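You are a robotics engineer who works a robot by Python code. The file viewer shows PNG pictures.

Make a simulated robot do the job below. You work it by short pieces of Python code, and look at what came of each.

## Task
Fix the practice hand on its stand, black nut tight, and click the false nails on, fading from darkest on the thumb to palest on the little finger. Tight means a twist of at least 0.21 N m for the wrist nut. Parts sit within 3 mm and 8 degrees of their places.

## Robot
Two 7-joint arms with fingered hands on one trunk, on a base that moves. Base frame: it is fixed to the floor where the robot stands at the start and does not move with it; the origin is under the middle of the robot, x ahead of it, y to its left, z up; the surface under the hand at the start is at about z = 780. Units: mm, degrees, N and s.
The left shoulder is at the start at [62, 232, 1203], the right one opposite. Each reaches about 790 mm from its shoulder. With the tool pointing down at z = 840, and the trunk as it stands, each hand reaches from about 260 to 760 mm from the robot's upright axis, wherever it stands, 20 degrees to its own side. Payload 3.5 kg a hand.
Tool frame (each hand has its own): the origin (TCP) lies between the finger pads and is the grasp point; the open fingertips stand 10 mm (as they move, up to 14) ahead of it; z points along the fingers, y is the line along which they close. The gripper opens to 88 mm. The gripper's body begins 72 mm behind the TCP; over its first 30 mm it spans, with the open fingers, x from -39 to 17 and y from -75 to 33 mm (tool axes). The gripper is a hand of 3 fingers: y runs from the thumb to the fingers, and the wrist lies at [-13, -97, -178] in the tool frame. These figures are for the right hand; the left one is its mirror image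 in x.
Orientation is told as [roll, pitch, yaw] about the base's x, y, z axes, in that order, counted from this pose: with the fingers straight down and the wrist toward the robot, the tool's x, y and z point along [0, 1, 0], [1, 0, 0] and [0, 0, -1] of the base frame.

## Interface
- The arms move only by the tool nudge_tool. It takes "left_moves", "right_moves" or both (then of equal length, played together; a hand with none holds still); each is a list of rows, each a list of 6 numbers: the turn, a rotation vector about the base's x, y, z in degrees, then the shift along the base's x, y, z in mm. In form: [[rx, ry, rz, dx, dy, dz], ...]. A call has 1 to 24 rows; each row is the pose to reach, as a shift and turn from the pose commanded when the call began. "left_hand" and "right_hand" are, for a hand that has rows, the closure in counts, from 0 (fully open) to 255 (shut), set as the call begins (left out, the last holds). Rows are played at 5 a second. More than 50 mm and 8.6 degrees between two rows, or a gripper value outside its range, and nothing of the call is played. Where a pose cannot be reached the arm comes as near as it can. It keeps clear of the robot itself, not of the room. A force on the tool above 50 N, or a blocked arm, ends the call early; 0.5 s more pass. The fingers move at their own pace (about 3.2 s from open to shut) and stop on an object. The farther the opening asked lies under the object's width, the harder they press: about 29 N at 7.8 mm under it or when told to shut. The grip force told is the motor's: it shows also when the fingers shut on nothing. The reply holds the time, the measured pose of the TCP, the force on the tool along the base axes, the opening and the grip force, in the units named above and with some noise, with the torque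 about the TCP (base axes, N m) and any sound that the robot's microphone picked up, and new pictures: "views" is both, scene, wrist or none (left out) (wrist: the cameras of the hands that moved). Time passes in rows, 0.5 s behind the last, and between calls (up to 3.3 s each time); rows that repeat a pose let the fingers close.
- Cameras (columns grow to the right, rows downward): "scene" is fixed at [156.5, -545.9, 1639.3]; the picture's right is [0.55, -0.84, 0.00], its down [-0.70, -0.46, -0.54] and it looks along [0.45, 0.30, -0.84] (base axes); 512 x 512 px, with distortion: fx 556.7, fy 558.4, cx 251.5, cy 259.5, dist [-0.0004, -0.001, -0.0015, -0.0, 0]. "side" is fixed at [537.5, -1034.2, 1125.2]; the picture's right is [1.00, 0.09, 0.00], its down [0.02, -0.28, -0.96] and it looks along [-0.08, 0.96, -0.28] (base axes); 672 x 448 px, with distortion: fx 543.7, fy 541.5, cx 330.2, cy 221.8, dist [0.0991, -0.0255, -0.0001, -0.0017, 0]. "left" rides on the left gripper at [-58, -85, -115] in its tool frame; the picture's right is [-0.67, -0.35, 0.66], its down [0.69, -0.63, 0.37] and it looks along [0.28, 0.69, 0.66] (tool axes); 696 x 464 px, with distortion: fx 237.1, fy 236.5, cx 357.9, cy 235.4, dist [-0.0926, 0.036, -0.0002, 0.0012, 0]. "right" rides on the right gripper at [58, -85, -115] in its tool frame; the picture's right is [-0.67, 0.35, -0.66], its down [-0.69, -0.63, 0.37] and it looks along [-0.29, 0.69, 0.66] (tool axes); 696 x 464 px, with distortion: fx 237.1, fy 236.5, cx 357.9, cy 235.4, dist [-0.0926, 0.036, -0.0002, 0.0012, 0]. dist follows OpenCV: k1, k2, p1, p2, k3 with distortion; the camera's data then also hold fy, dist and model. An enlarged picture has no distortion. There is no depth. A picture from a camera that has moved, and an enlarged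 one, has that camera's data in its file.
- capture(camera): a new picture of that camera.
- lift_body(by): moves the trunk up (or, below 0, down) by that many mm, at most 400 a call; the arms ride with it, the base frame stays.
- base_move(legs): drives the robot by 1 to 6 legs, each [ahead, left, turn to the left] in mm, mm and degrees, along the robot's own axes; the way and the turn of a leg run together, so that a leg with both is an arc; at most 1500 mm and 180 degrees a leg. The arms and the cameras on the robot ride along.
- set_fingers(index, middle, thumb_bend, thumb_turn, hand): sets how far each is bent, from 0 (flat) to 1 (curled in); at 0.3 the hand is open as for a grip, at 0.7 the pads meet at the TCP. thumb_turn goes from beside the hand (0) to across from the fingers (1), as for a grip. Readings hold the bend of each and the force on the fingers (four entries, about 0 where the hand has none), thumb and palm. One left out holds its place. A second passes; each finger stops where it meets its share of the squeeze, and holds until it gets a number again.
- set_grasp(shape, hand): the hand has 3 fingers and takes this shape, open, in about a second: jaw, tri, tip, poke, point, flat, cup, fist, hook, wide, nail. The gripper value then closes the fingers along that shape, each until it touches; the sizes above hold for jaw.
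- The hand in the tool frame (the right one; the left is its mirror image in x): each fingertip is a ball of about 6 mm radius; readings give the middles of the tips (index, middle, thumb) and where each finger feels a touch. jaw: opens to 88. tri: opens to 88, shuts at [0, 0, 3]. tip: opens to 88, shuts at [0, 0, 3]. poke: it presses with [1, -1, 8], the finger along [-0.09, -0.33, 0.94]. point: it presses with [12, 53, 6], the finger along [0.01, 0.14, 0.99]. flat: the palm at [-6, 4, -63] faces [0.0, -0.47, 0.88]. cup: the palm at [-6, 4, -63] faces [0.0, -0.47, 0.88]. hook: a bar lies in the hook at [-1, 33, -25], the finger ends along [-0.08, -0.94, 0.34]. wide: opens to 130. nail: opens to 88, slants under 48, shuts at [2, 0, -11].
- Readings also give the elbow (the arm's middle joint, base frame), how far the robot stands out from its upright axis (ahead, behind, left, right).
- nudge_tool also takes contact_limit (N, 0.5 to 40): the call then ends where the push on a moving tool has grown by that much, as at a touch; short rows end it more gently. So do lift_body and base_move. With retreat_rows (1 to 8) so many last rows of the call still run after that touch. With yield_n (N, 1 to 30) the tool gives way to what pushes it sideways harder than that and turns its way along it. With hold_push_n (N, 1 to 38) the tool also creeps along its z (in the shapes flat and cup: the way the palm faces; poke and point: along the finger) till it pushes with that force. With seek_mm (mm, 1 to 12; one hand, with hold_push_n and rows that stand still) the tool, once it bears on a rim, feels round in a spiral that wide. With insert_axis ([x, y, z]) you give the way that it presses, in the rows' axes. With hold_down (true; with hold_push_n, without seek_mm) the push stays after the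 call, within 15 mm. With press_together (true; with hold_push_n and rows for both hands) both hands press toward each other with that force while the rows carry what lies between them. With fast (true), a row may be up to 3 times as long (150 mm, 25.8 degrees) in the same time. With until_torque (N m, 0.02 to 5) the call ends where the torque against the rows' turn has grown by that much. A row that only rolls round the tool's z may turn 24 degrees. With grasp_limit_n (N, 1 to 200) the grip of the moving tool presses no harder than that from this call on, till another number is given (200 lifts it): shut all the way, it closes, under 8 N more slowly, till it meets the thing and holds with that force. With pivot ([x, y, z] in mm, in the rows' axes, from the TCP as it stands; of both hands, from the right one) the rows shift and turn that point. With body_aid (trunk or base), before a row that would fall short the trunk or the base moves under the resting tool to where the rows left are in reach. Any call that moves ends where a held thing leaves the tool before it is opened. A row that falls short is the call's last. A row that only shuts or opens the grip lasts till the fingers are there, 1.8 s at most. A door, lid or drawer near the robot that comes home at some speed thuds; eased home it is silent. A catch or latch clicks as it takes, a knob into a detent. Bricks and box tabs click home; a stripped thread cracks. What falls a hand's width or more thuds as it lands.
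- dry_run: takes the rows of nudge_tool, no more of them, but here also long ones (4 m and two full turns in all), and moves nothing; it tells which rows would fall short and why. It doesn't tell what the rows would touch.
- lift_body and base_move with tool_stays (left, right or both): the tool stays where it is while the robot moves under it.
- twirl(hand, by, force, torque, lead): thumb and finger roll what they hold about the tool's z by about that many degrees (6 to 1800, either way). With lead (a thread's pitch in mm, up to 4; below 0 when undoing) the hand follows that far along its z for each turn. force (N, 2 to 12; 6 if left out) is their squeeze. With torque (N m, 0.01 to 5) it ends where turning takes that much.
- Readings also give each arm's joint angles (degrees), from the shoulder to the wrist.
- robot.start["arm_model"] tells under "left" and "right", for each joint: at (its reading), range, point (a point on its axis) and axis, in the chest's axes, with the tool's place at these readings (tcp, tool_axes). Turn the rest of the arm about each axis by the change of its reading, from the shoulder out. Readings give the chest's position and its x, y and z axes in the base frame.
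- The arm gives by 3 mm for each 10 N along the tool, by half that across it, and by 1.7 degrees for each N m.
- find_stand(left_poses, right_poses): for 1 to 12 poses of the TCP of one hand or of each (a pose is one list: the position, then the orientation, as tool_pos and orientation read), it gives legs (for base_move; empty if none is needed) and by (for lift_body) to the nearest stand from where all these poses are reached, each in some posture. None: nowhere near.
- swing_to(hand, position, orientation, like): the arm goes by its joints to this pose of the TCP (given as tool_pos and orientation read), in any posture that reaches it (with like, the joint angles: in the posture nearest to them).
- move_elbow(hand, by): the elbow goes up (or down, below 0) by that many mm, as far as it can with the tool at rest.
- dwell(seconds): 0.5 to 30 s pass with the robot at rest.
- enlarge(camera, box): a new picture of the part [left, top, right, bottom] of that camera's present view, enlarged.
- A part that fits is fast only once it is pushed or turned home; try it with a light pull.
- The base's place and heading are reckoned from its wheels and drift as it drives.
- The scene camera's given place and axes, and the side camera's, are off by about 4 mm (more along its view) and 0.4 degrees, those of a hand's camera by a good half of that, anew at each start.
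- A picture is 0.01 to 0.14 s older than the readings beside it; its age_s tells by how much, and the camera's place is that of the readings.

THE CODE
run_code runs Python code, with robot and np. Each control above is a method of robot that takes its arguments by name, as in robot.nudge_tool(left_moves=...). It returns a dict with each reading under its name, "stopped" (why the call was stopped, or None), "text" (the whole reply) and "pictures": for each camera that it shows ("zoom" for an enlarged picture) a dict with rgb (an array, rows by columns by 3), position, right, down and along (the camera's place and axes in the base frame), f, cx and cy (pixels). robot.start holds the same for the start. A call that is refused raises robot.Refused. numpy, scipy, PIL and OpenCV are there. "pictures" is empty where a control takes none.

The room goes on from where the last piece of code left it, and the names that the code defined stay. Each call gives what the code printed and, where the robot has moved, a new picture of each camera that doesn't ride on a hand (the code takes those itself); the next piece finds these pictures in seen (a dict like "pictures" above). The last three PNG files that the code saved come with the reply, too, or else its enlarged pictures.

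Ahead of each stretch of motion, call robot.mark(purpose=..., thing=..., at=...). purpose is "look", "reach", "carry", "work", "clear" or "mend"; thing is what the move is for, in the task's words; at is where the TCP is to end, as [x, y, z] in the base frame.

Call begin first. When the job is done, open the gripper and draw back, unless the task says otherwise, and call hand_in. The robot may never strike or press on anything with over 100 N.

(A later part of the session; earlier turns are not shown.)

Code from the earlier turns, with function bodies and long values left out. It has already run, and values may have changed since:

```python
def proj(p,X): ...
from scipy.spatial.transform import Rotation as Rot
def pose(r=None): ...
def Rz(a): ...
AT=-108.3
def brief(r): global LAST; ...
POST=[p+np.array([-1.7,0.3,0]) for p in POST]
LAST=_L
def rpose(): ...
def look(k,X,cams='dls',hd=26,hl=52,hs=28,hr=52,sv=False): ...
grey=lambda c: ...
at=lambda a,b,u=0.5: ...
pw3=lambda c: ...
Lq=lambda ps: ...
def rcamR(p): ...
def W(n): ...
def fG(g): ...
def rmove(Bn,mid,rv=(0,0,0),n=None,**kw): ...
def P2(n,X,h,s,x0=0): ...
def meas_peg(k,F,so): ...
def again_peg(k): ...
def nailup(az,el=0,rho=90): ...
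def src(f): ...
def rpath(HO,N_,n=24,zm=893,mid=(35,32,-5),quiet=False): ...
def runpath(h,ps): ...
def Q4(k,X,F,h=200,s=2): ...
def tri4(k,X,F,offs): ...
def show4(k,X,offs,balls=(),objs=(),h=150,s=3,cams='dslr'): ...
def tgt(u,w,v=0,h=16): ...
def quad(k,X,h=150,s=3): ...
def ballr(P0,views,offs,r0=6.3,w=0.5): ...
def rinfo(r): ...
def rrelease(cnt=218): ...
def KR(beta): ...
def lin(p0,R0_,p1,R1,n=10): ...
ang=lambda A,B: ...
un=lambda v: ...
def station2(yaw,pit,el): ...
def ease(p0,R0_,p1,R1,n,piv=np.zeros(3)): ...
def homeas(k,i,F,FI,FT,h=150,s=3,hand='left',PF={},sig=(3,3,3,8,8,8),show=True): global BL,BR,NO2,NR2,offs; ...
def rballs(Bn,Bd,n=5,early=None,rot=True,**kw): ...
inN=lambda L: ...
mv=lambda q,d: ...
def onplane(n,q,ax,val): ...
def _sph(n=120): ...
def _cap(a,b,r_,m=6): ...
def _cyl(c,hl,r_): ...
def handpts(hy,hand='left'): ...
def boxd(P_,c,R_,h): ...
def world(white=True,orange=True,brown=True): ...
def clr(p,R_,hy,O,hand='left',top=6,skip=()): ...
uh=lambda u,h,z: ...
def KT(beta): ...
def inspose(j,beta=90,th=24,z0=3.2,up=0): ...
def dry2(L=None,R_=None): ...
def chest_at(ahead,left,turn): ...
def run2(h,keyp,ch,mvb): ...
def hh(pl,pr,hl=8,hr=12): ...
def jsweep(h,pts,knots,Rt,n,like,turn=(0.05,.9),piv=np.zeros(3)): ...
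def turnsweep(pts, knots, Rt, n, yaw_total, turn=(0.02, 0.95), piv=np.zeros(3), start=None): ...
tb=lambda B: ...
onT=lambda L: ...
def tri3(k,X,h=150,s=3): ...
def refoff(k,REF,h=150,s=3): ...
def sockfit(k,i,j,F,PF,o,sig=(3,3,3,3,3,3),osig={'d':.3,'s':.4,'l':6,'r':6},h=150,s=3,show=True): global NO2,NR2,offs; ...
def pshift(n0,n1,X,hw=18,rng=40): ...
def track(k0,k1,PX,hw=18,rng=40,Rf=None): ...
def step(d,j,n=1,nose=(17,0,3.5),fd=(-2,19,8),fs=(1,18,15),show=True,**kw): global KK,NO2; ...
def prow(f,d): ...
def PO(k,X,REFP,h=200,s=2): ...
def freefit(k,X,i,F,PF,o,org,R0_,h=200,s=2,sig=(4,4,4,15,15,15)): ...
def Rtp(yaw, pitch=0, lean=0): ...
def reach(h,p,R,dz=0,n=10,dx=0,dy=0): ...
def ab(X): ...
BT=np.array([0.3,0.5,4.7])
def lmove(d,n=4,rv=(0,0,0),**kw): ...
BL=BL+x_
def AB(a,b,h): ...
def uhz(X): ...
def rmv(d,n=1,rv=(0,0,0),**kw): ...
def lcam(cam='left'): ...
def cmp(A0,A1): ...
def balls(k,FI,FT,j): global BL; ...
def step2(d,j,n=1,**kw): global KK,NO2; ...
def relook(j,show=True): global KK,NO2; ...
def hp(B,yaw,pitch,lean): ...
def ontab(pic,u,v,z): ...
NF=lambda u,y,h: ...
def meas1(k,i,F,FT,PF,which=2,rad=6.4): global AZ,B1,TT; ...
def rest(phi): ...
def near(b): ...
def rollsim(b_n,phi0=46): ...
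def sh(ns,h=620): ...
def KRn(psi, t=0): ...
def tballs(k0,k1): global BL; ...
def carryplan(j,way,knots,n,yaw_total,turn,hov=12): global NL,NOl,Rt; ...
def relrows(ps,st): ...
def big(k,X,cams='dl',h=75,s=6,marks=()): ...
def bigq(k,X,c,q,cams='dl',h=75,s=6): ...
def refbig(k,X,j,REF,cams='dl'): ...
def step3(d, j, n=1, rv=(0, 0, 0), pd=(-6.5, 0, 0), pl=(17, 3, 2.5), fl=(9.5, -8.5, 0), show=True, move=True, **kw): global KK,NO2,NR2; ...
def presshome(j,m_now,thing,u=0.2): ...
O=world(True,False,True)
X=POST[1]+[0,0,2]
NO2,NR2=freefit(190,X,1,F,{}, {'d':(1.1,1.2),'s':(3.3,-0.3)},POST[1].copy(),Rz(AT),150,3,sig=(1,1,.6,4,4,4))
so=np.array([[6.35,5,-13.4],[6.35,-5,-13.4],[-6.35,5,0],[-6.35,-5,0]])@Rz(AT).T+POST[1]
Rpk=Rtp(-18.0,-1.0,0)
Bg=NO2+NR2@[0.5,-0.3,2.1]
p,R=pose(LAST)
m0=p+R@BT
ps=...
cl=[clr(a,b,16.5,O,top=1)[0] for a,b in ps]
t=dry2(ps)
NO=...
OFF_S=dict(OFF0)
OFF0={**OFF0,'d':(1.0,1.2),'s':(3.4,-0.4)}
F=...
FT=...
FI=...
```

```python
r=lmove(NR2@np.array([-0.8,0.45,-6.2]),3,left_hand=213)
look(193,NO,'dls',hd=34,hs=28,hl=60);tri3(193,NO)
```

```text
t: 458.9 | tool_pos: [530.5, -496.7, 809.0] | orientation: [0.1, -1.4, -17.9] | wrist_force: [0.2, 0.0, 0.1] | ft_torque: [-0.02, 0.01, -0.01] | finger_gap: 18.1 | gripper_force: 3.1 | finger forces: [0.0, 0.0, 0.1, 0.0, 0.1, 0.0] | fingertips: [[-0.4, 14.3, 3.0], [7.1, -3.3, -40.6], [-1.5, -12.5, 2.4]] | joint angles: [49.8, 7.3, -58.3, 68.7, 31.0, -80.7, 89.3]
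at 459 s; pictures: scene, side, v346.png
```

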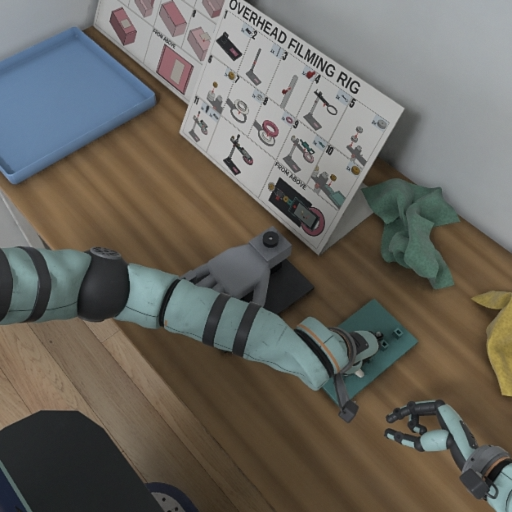

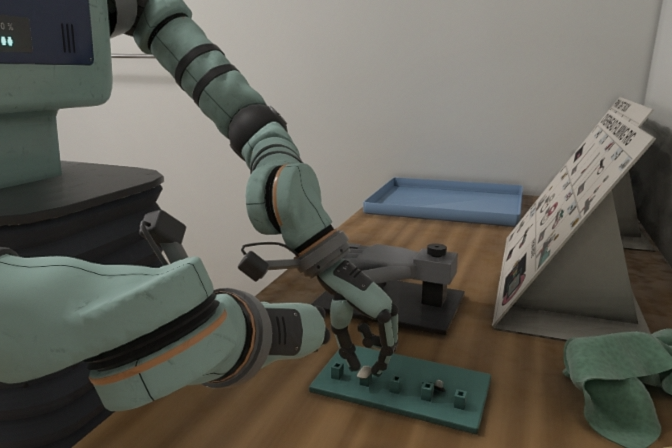

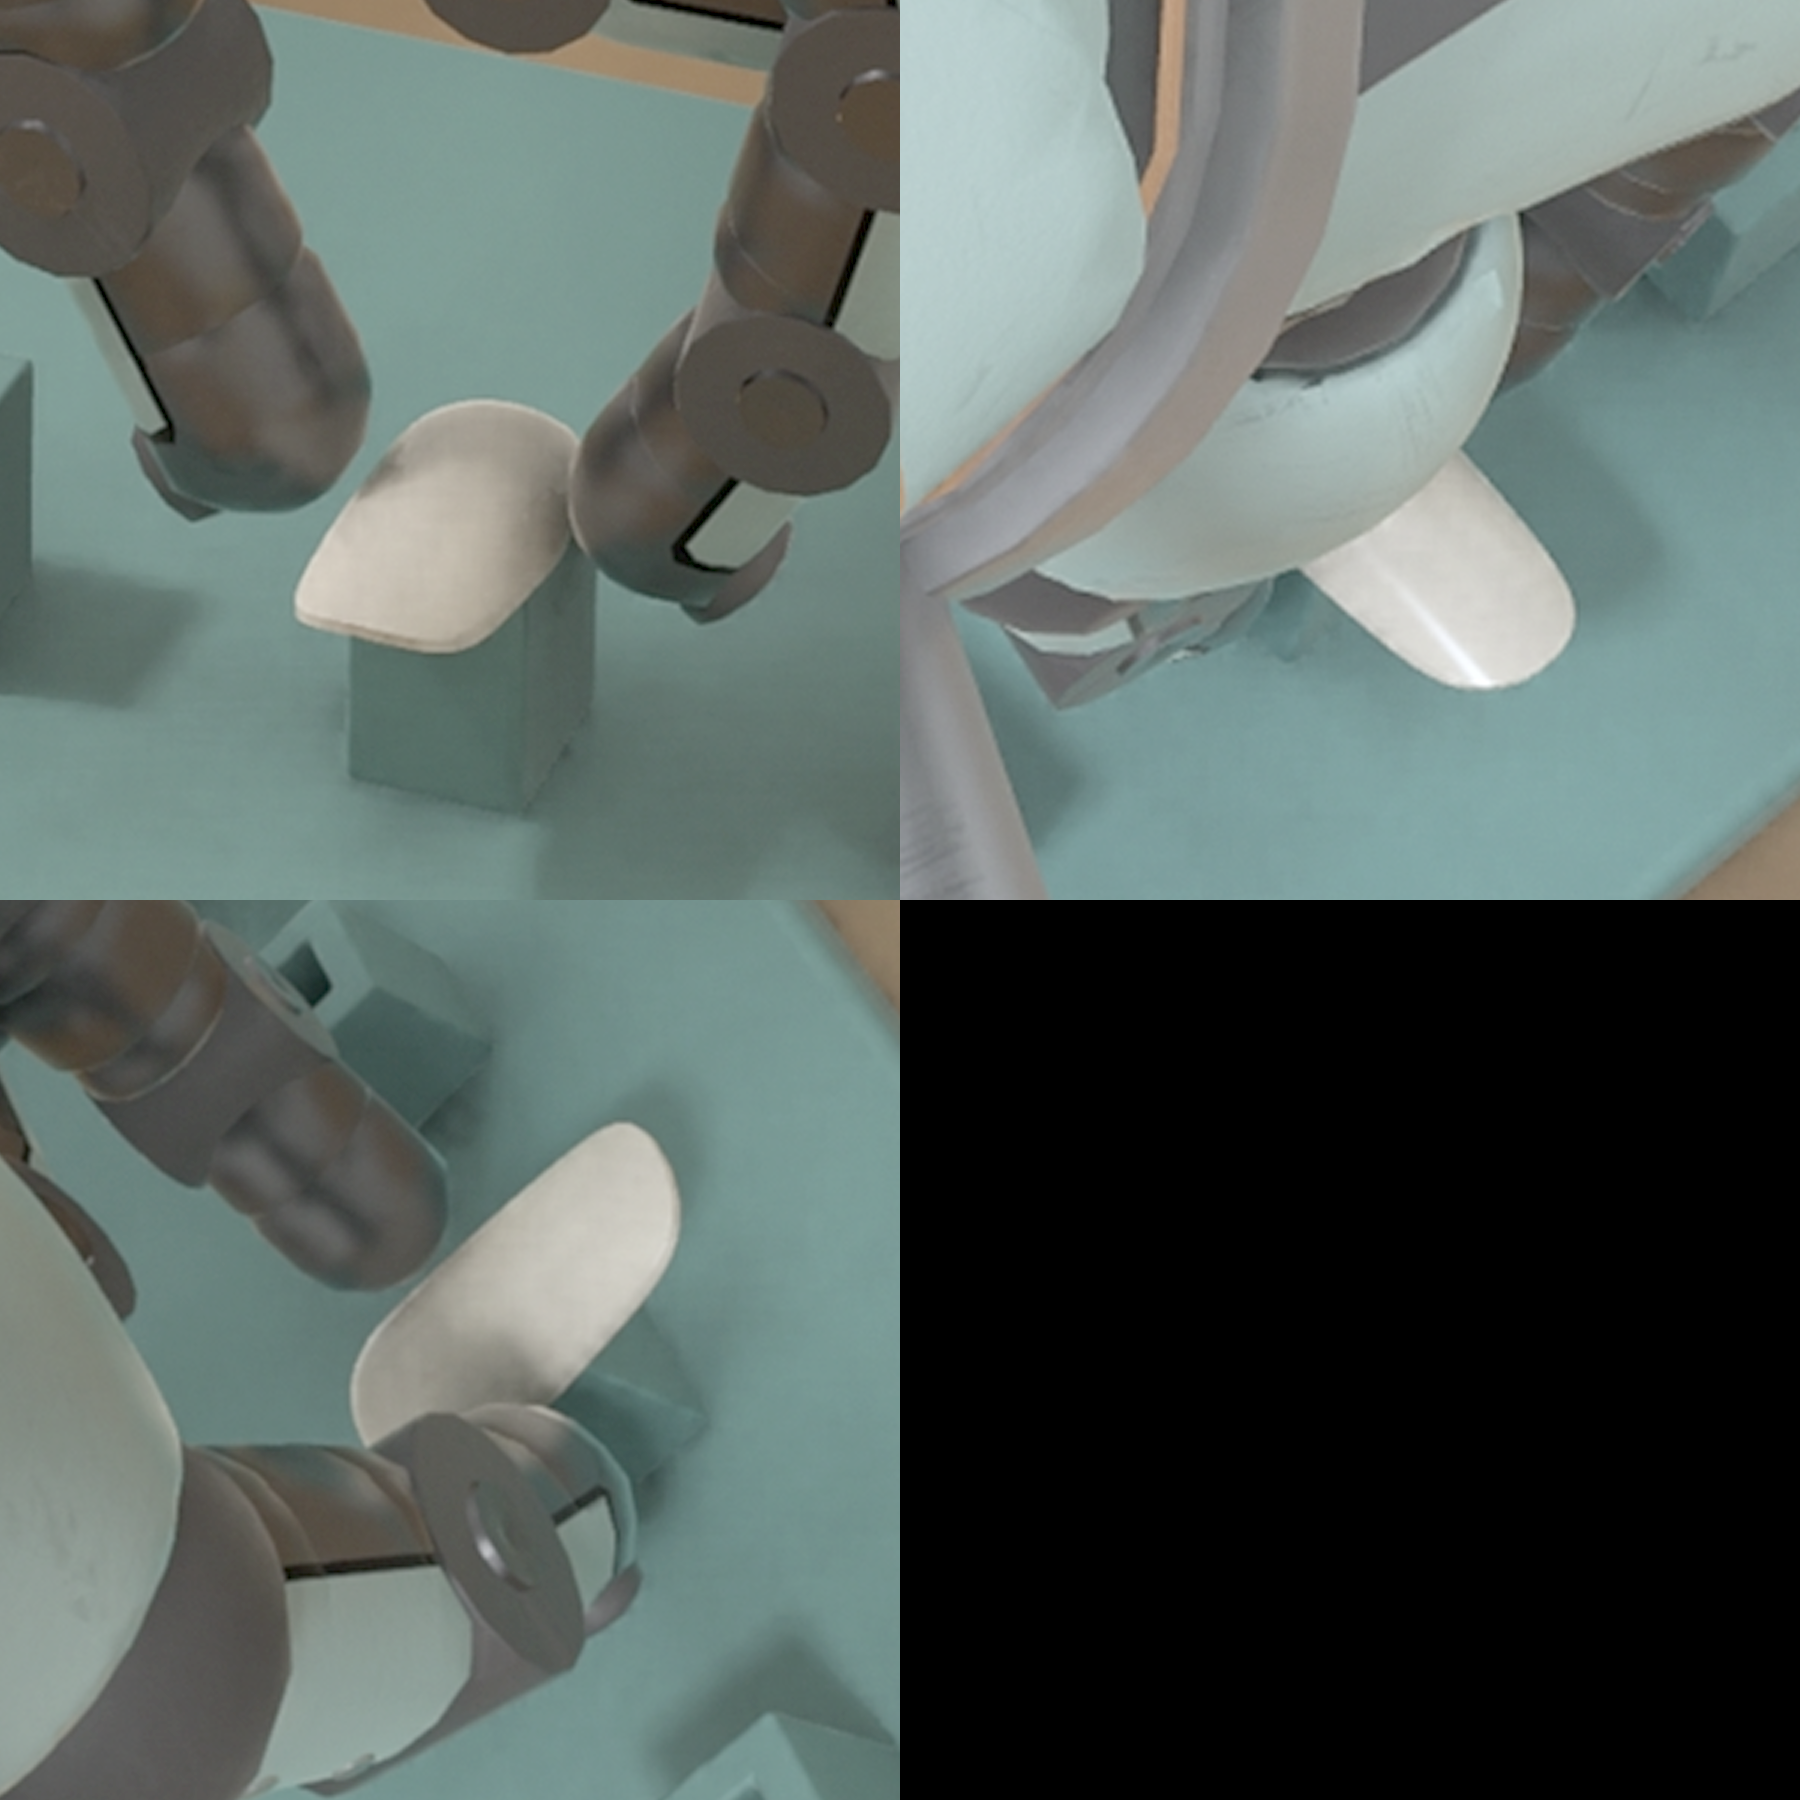

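```python
F={'d':[(487,399),(542,413),(572,432),(560,556),(542,585),(492,632),(452,653),(392,647),(322,632),(294,607),(312,565),(352,500),(397,437),(437,409)],
's':[(1485,475),(1533,535),(1575,600),(1568,648),(1528,680),(1473,689),(1423,668),(1353,615)],
'l':[(624,1121),(655,1139),(677,1185),(680,1235),(659,1287),(597,1357),(555,1400),(360,1436),(350,1398),(362,1350),(423,1289),(505,1213),(582,1141)]}
FT={'d':[(371,378),(369,425),(351,470),(314,503),(274,513),(229,510)],'l':[(507,1402),(557,1412),(598,1443),(628,1488),(638,1538)]}
FI={'d':[(577,455),(568,498),(576,540),(603,578),(643,599),(676,603)],'l':[(440,1160),(448,1205),(440,1248),(413,1276),(373,1292),(333,1288)],'s':[(1505,393),(1530,381)]}
homeas(193,1,F,FI,FT,sig=(.2,.2,.2,.3,.3,.3));print(NO2,Rot.from_matrix(NR2).as_euler('xyz',degrees=True))
```

```text
nail [ 0.03  0.01  0.    0.05 -0.04  0.04] peg tip [ 0.03  0.02 -6.  ] cost 15.9 {'d193_n': [0.3, 1.5], 's193_n': [3.3, -1.1], 'l193_n': [1.2, -11.2]}
(np.float64(5.7), np.float64(0.28)) (np.float64(6.53), np.float64(0.48)) 
balls in nail [[ -0.17  11.74   4.08]
 [ -0.36 -12.95   4.18]] 
read [[  1.49  14.81   4.13]
 [  2.49 -12.     3.88]]
balls in tool [[  1.65  11.22   5.44]
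 [  1.74 -13.45   4.56]]
nail in left tool [ 1.45 -0.64  9.15] [-1.81  0.25  0.21]
nail in right tool [-32.57 112.    89.75] [ 87.04  38.35 -20.13]
[ 531.06 -495.3   799.4 ] [  -0.54    0.28 -107.84]
at 459 s; pictures: v347.png
```

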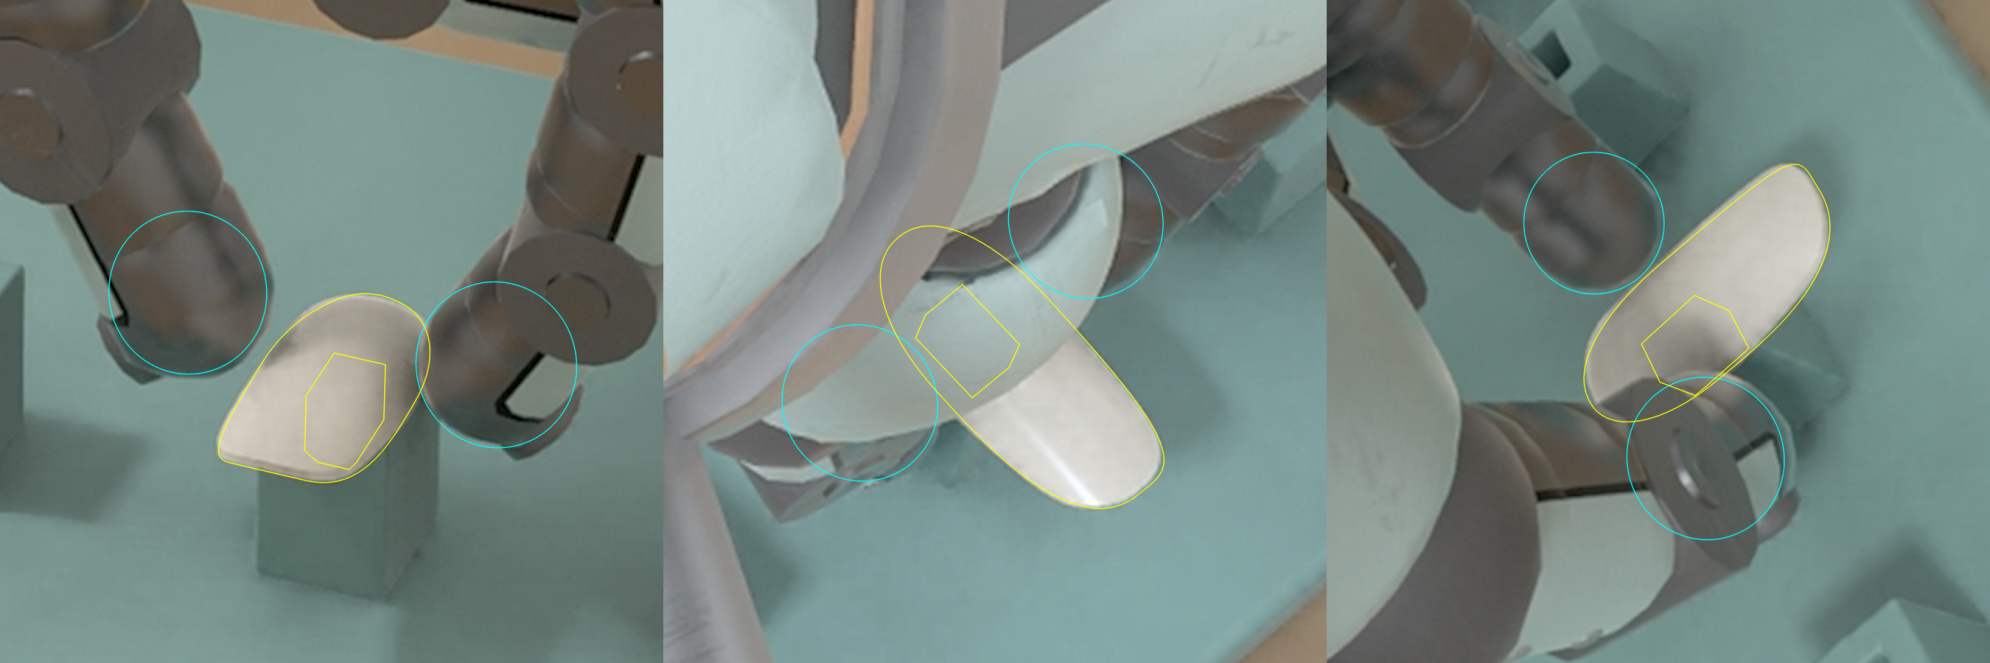

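```python
def tb2(k0,k1,Xn,Rf=None):
    # both balls tracked in the side picture and, against the point Xn, in the wrist picture
    global BL
    J=lambda n,X:(proj(W(n),X+np.eye(3))-proj(W(n),X)).T;R=pose(LAST)[1];c,vc=pshift(f'l{k0}_n',f'l{k1}_n',Xn,22,45);o=[]
    for b,s_ in zip(BL,(1,-1)):
        a,va=pshift(f'd{k0}_n',f'd{k1}_n',b+R@[0,s_*3,1],16,40);e,ve=pshift(f'l{k0}_n',f'l{k1}_n',b+R@[0,s_*2,-2],22,45)
        A=np.vstack([J(f'd{k1}_n',b),J(f'l{k1}_n',b)]);y=np.r_[a,e-c];x=np.linalg.lstsq(A,y,rcond=None)[0];o.append(b+x);print(round(va,2),round(ve,2),round(vc,2),'res',np.abs(A@x-y).max().round(2))
    BL=np.array(o);print((BL-NO2)@NR2)
r=lmove(NR2@np.array([0.5,0.3,-1.7]),1)
look(194,NO,'dls',hd=34,hs=28,hl=60);tri3(194,NO);tb2(193,194,NO2+NR2@[17,3,2.5])
```

```text
t: 459.6 | tool_pos: [530.3, -496.6, 808.7] | orientation: [0.1, -1.5, -17.9] | wrist_force: [0.5, -0.1, 3.5] | ft_torque: [-0.02, -0.01, 0.0] | finger_gap: 13.9 | gripper_force: 2.9 | finger forces: [2.1, 0.0, 0.0, 0.0, 1.6, 0.0] | fingertips: [[-1.0, 11.5, 2.1], [6.4, -3.4, -45.1], [-0.5, -9.0, 0.7]] | touch: [[0.1, 7.1, 4.6], -, [-0.7, -5.2, 5.4]] | joint angles: [49.8, 7.3, -58.4, 68.7, 30.9, -80.5, 89.3]
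0.98 0.97 0.99 res 0.91
0.95 0.97 0.99 res 0.09
[[-0.27  9.48  3.8 ]
 [ 0.16 -9.97  4.58]]
at 460 s; pictures: scene, side, v348.png
```

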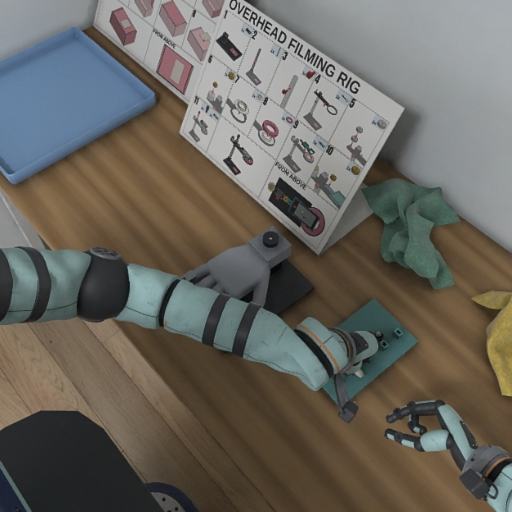

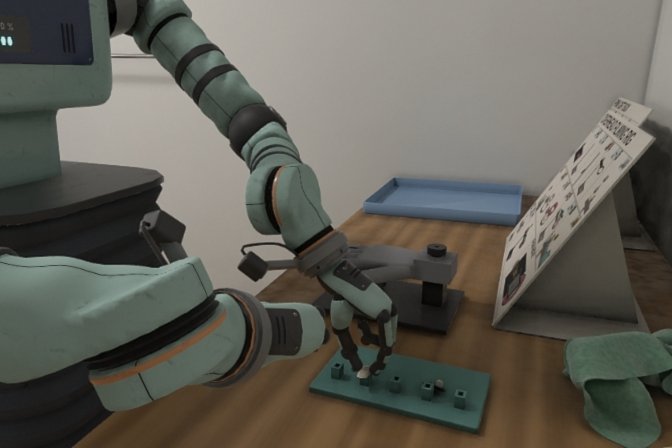

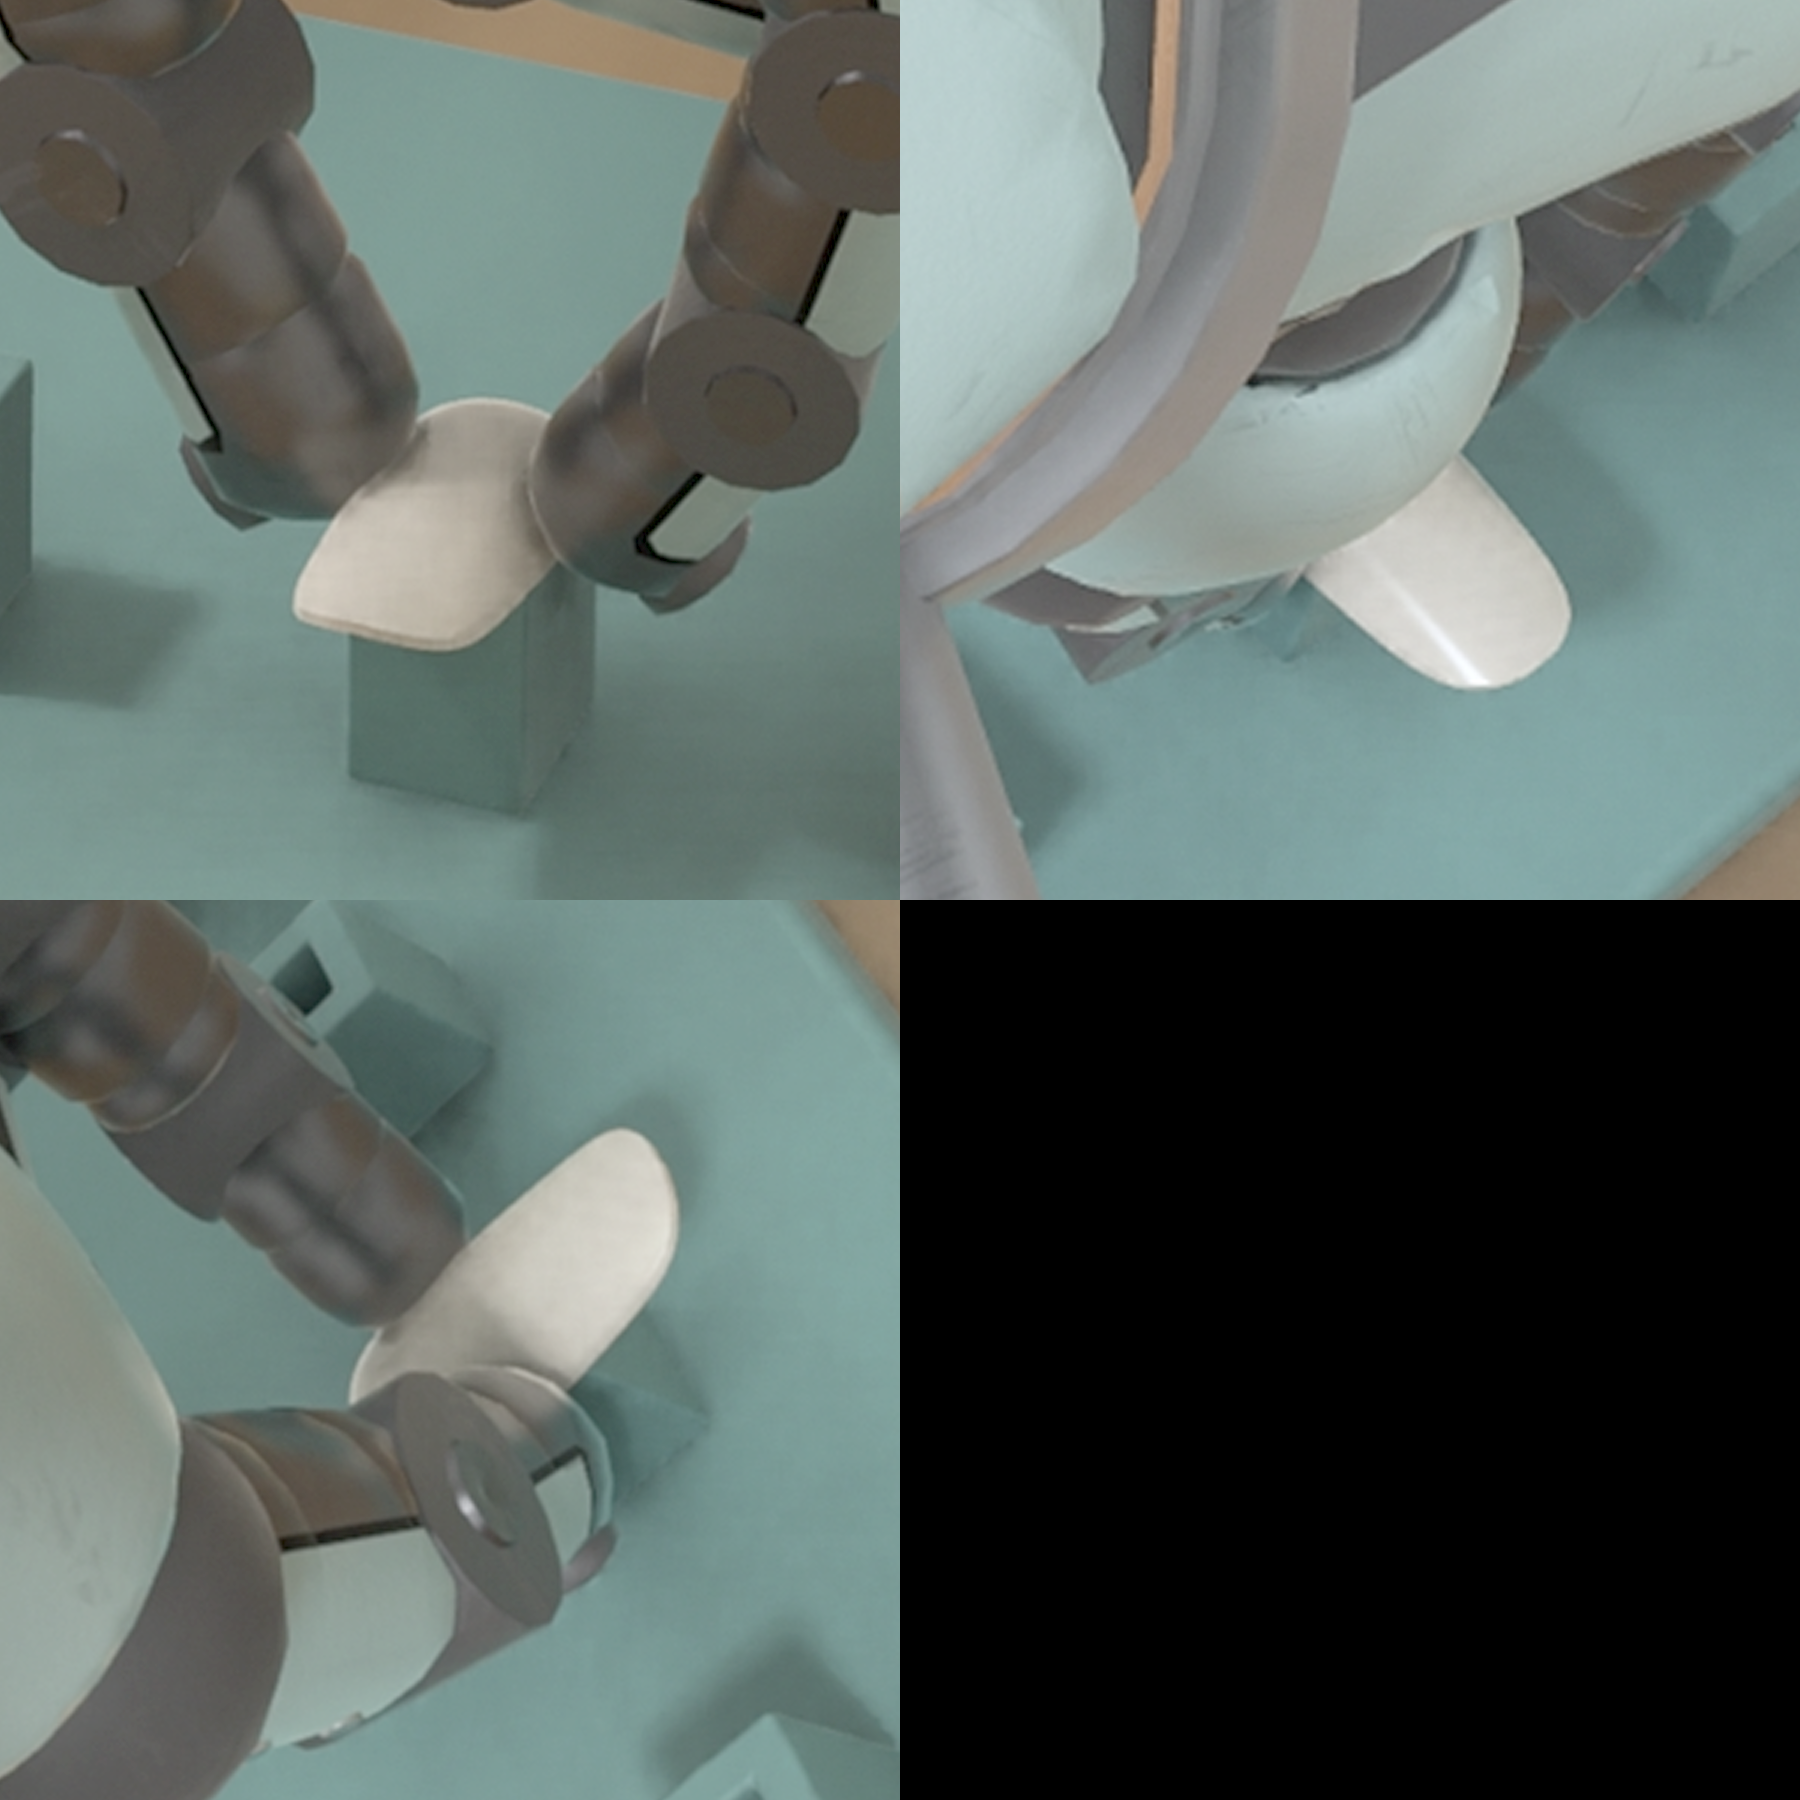

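```python
r=robot.nudge_tool(left_moves=[[0]*6],left_hand=211,grasp_limit_n=1.6);brief(r)
look(195,NO,'dls',hd=34,hs=28,hl=60);tri3(195,NO);tb2(194,195,NO2+NR2@[17,3,2.5])
```

```text
t: 460.3 | tool_pos: [530.7, -495.6, 807.8] | orientation: [0.1, -1.4, -17.9] | wrist_force: [0.6, 0.3, 0.1] | mean force: [0.45, -0.64, 2.11] | ft_torque: [-0.06, 0.03, -0.02] | finger_gap: 15.5 | gripper_force: 0.1 | finger forces: [0.6, 0.0, 0.1, 0.0, 0.4, 0.0] | fingertips: [[0.3, 12.1, 3.1], [6.4, -3.4, -45.1], [-0.3, -9.8, 0.9]] | touch: [[-0.6, 7.5, 3.4], -, [-1.2, -4.7, 4.2]] | joint angles: [49.8, 7.3, -58.4, 68.6, 30.9, -80.5, 89.3]
0.98 0.98 1.0 res 0.45
0.99 0.96 1.0 res 0.73
[[ -0.28  10.46   3.26]
 [ -0.58 -11.4    3.94]]
at 460 s; pictures: scene, side, v349.png
```

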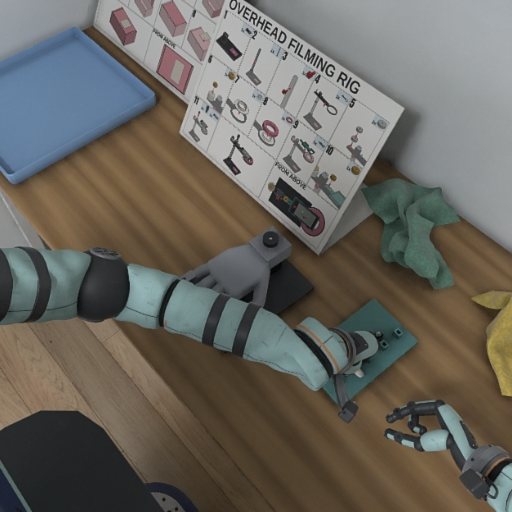

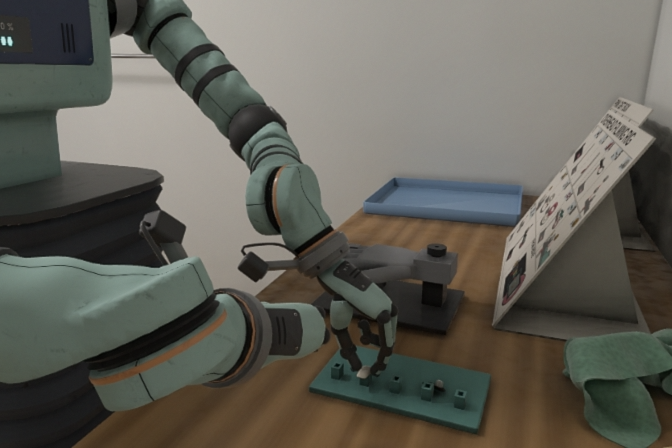

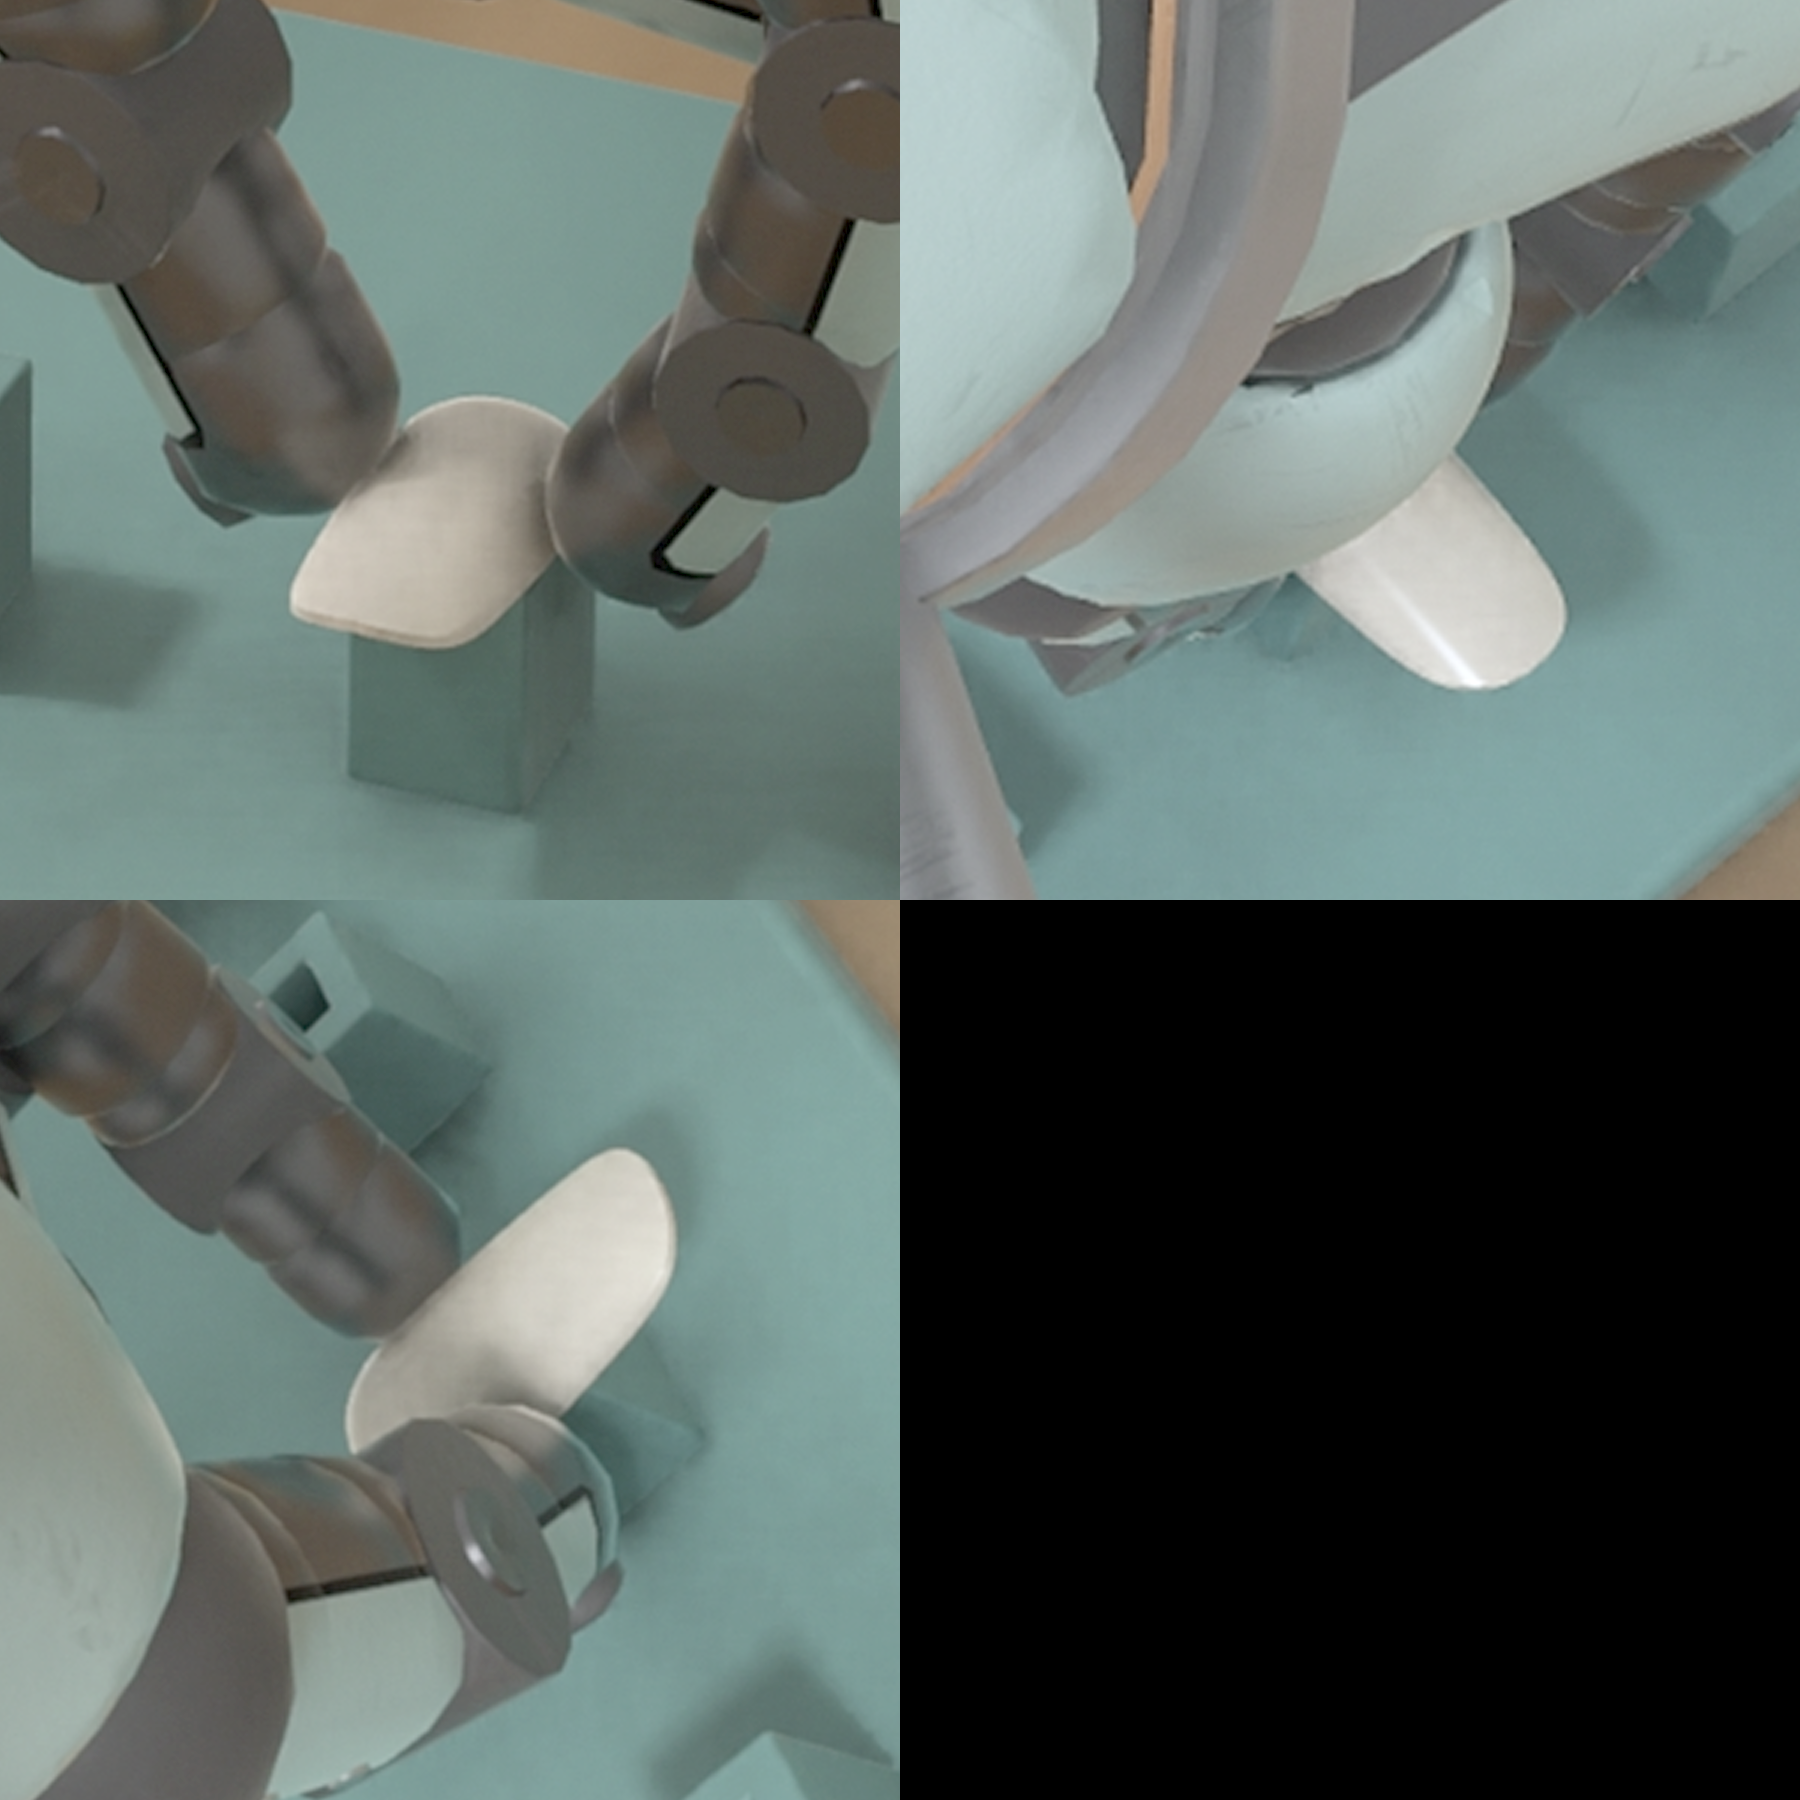

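```python
d=(NR2@np.array([0.5,0,-0.6])).round(2).tolist()
r=robot.nudge_tool(left_moves=[[0]*6,[0]*6,[0,0,0,*d]],left_hand=208);brief(r)
look(196,NO,'dls',hd=34,hs=28,hl=60);tri3(196,NO);tb2(195,196,NO2+NR2@[17,3,2.5])
```

```text
t: 461.4 | tool_pos: [530.6, -495.6, 807.6] | orientation: [0.1, -1.4, -17.9] | wrist_force: [-0.3, -0.4, 0.0] | ft_torque: [0.0, -0.03, 0.03] | finger_gap: 19.2 | gripper_force: 1.3 | finger forces: [0.0, 0.0, 0.0, 0.0, 0.1, 0.0] | fingertips: [[-1.1, 12.0, 2.4], [7.0, -3.5, -44.2], [0.5, -11.0, 1.1]] | joint angles: [49.7, 7.3, -58.4, 68.6, 30.8, -80.5, 89.3]
0.96 0.94 1.0 res 0.53
0.97 0.98 1.0 res 0.51
[[ -0.3   10.99   3.61]
 [ -0.63 -11.76   3.52]]
at 461 s; pictures: scene, side, v350.png
```

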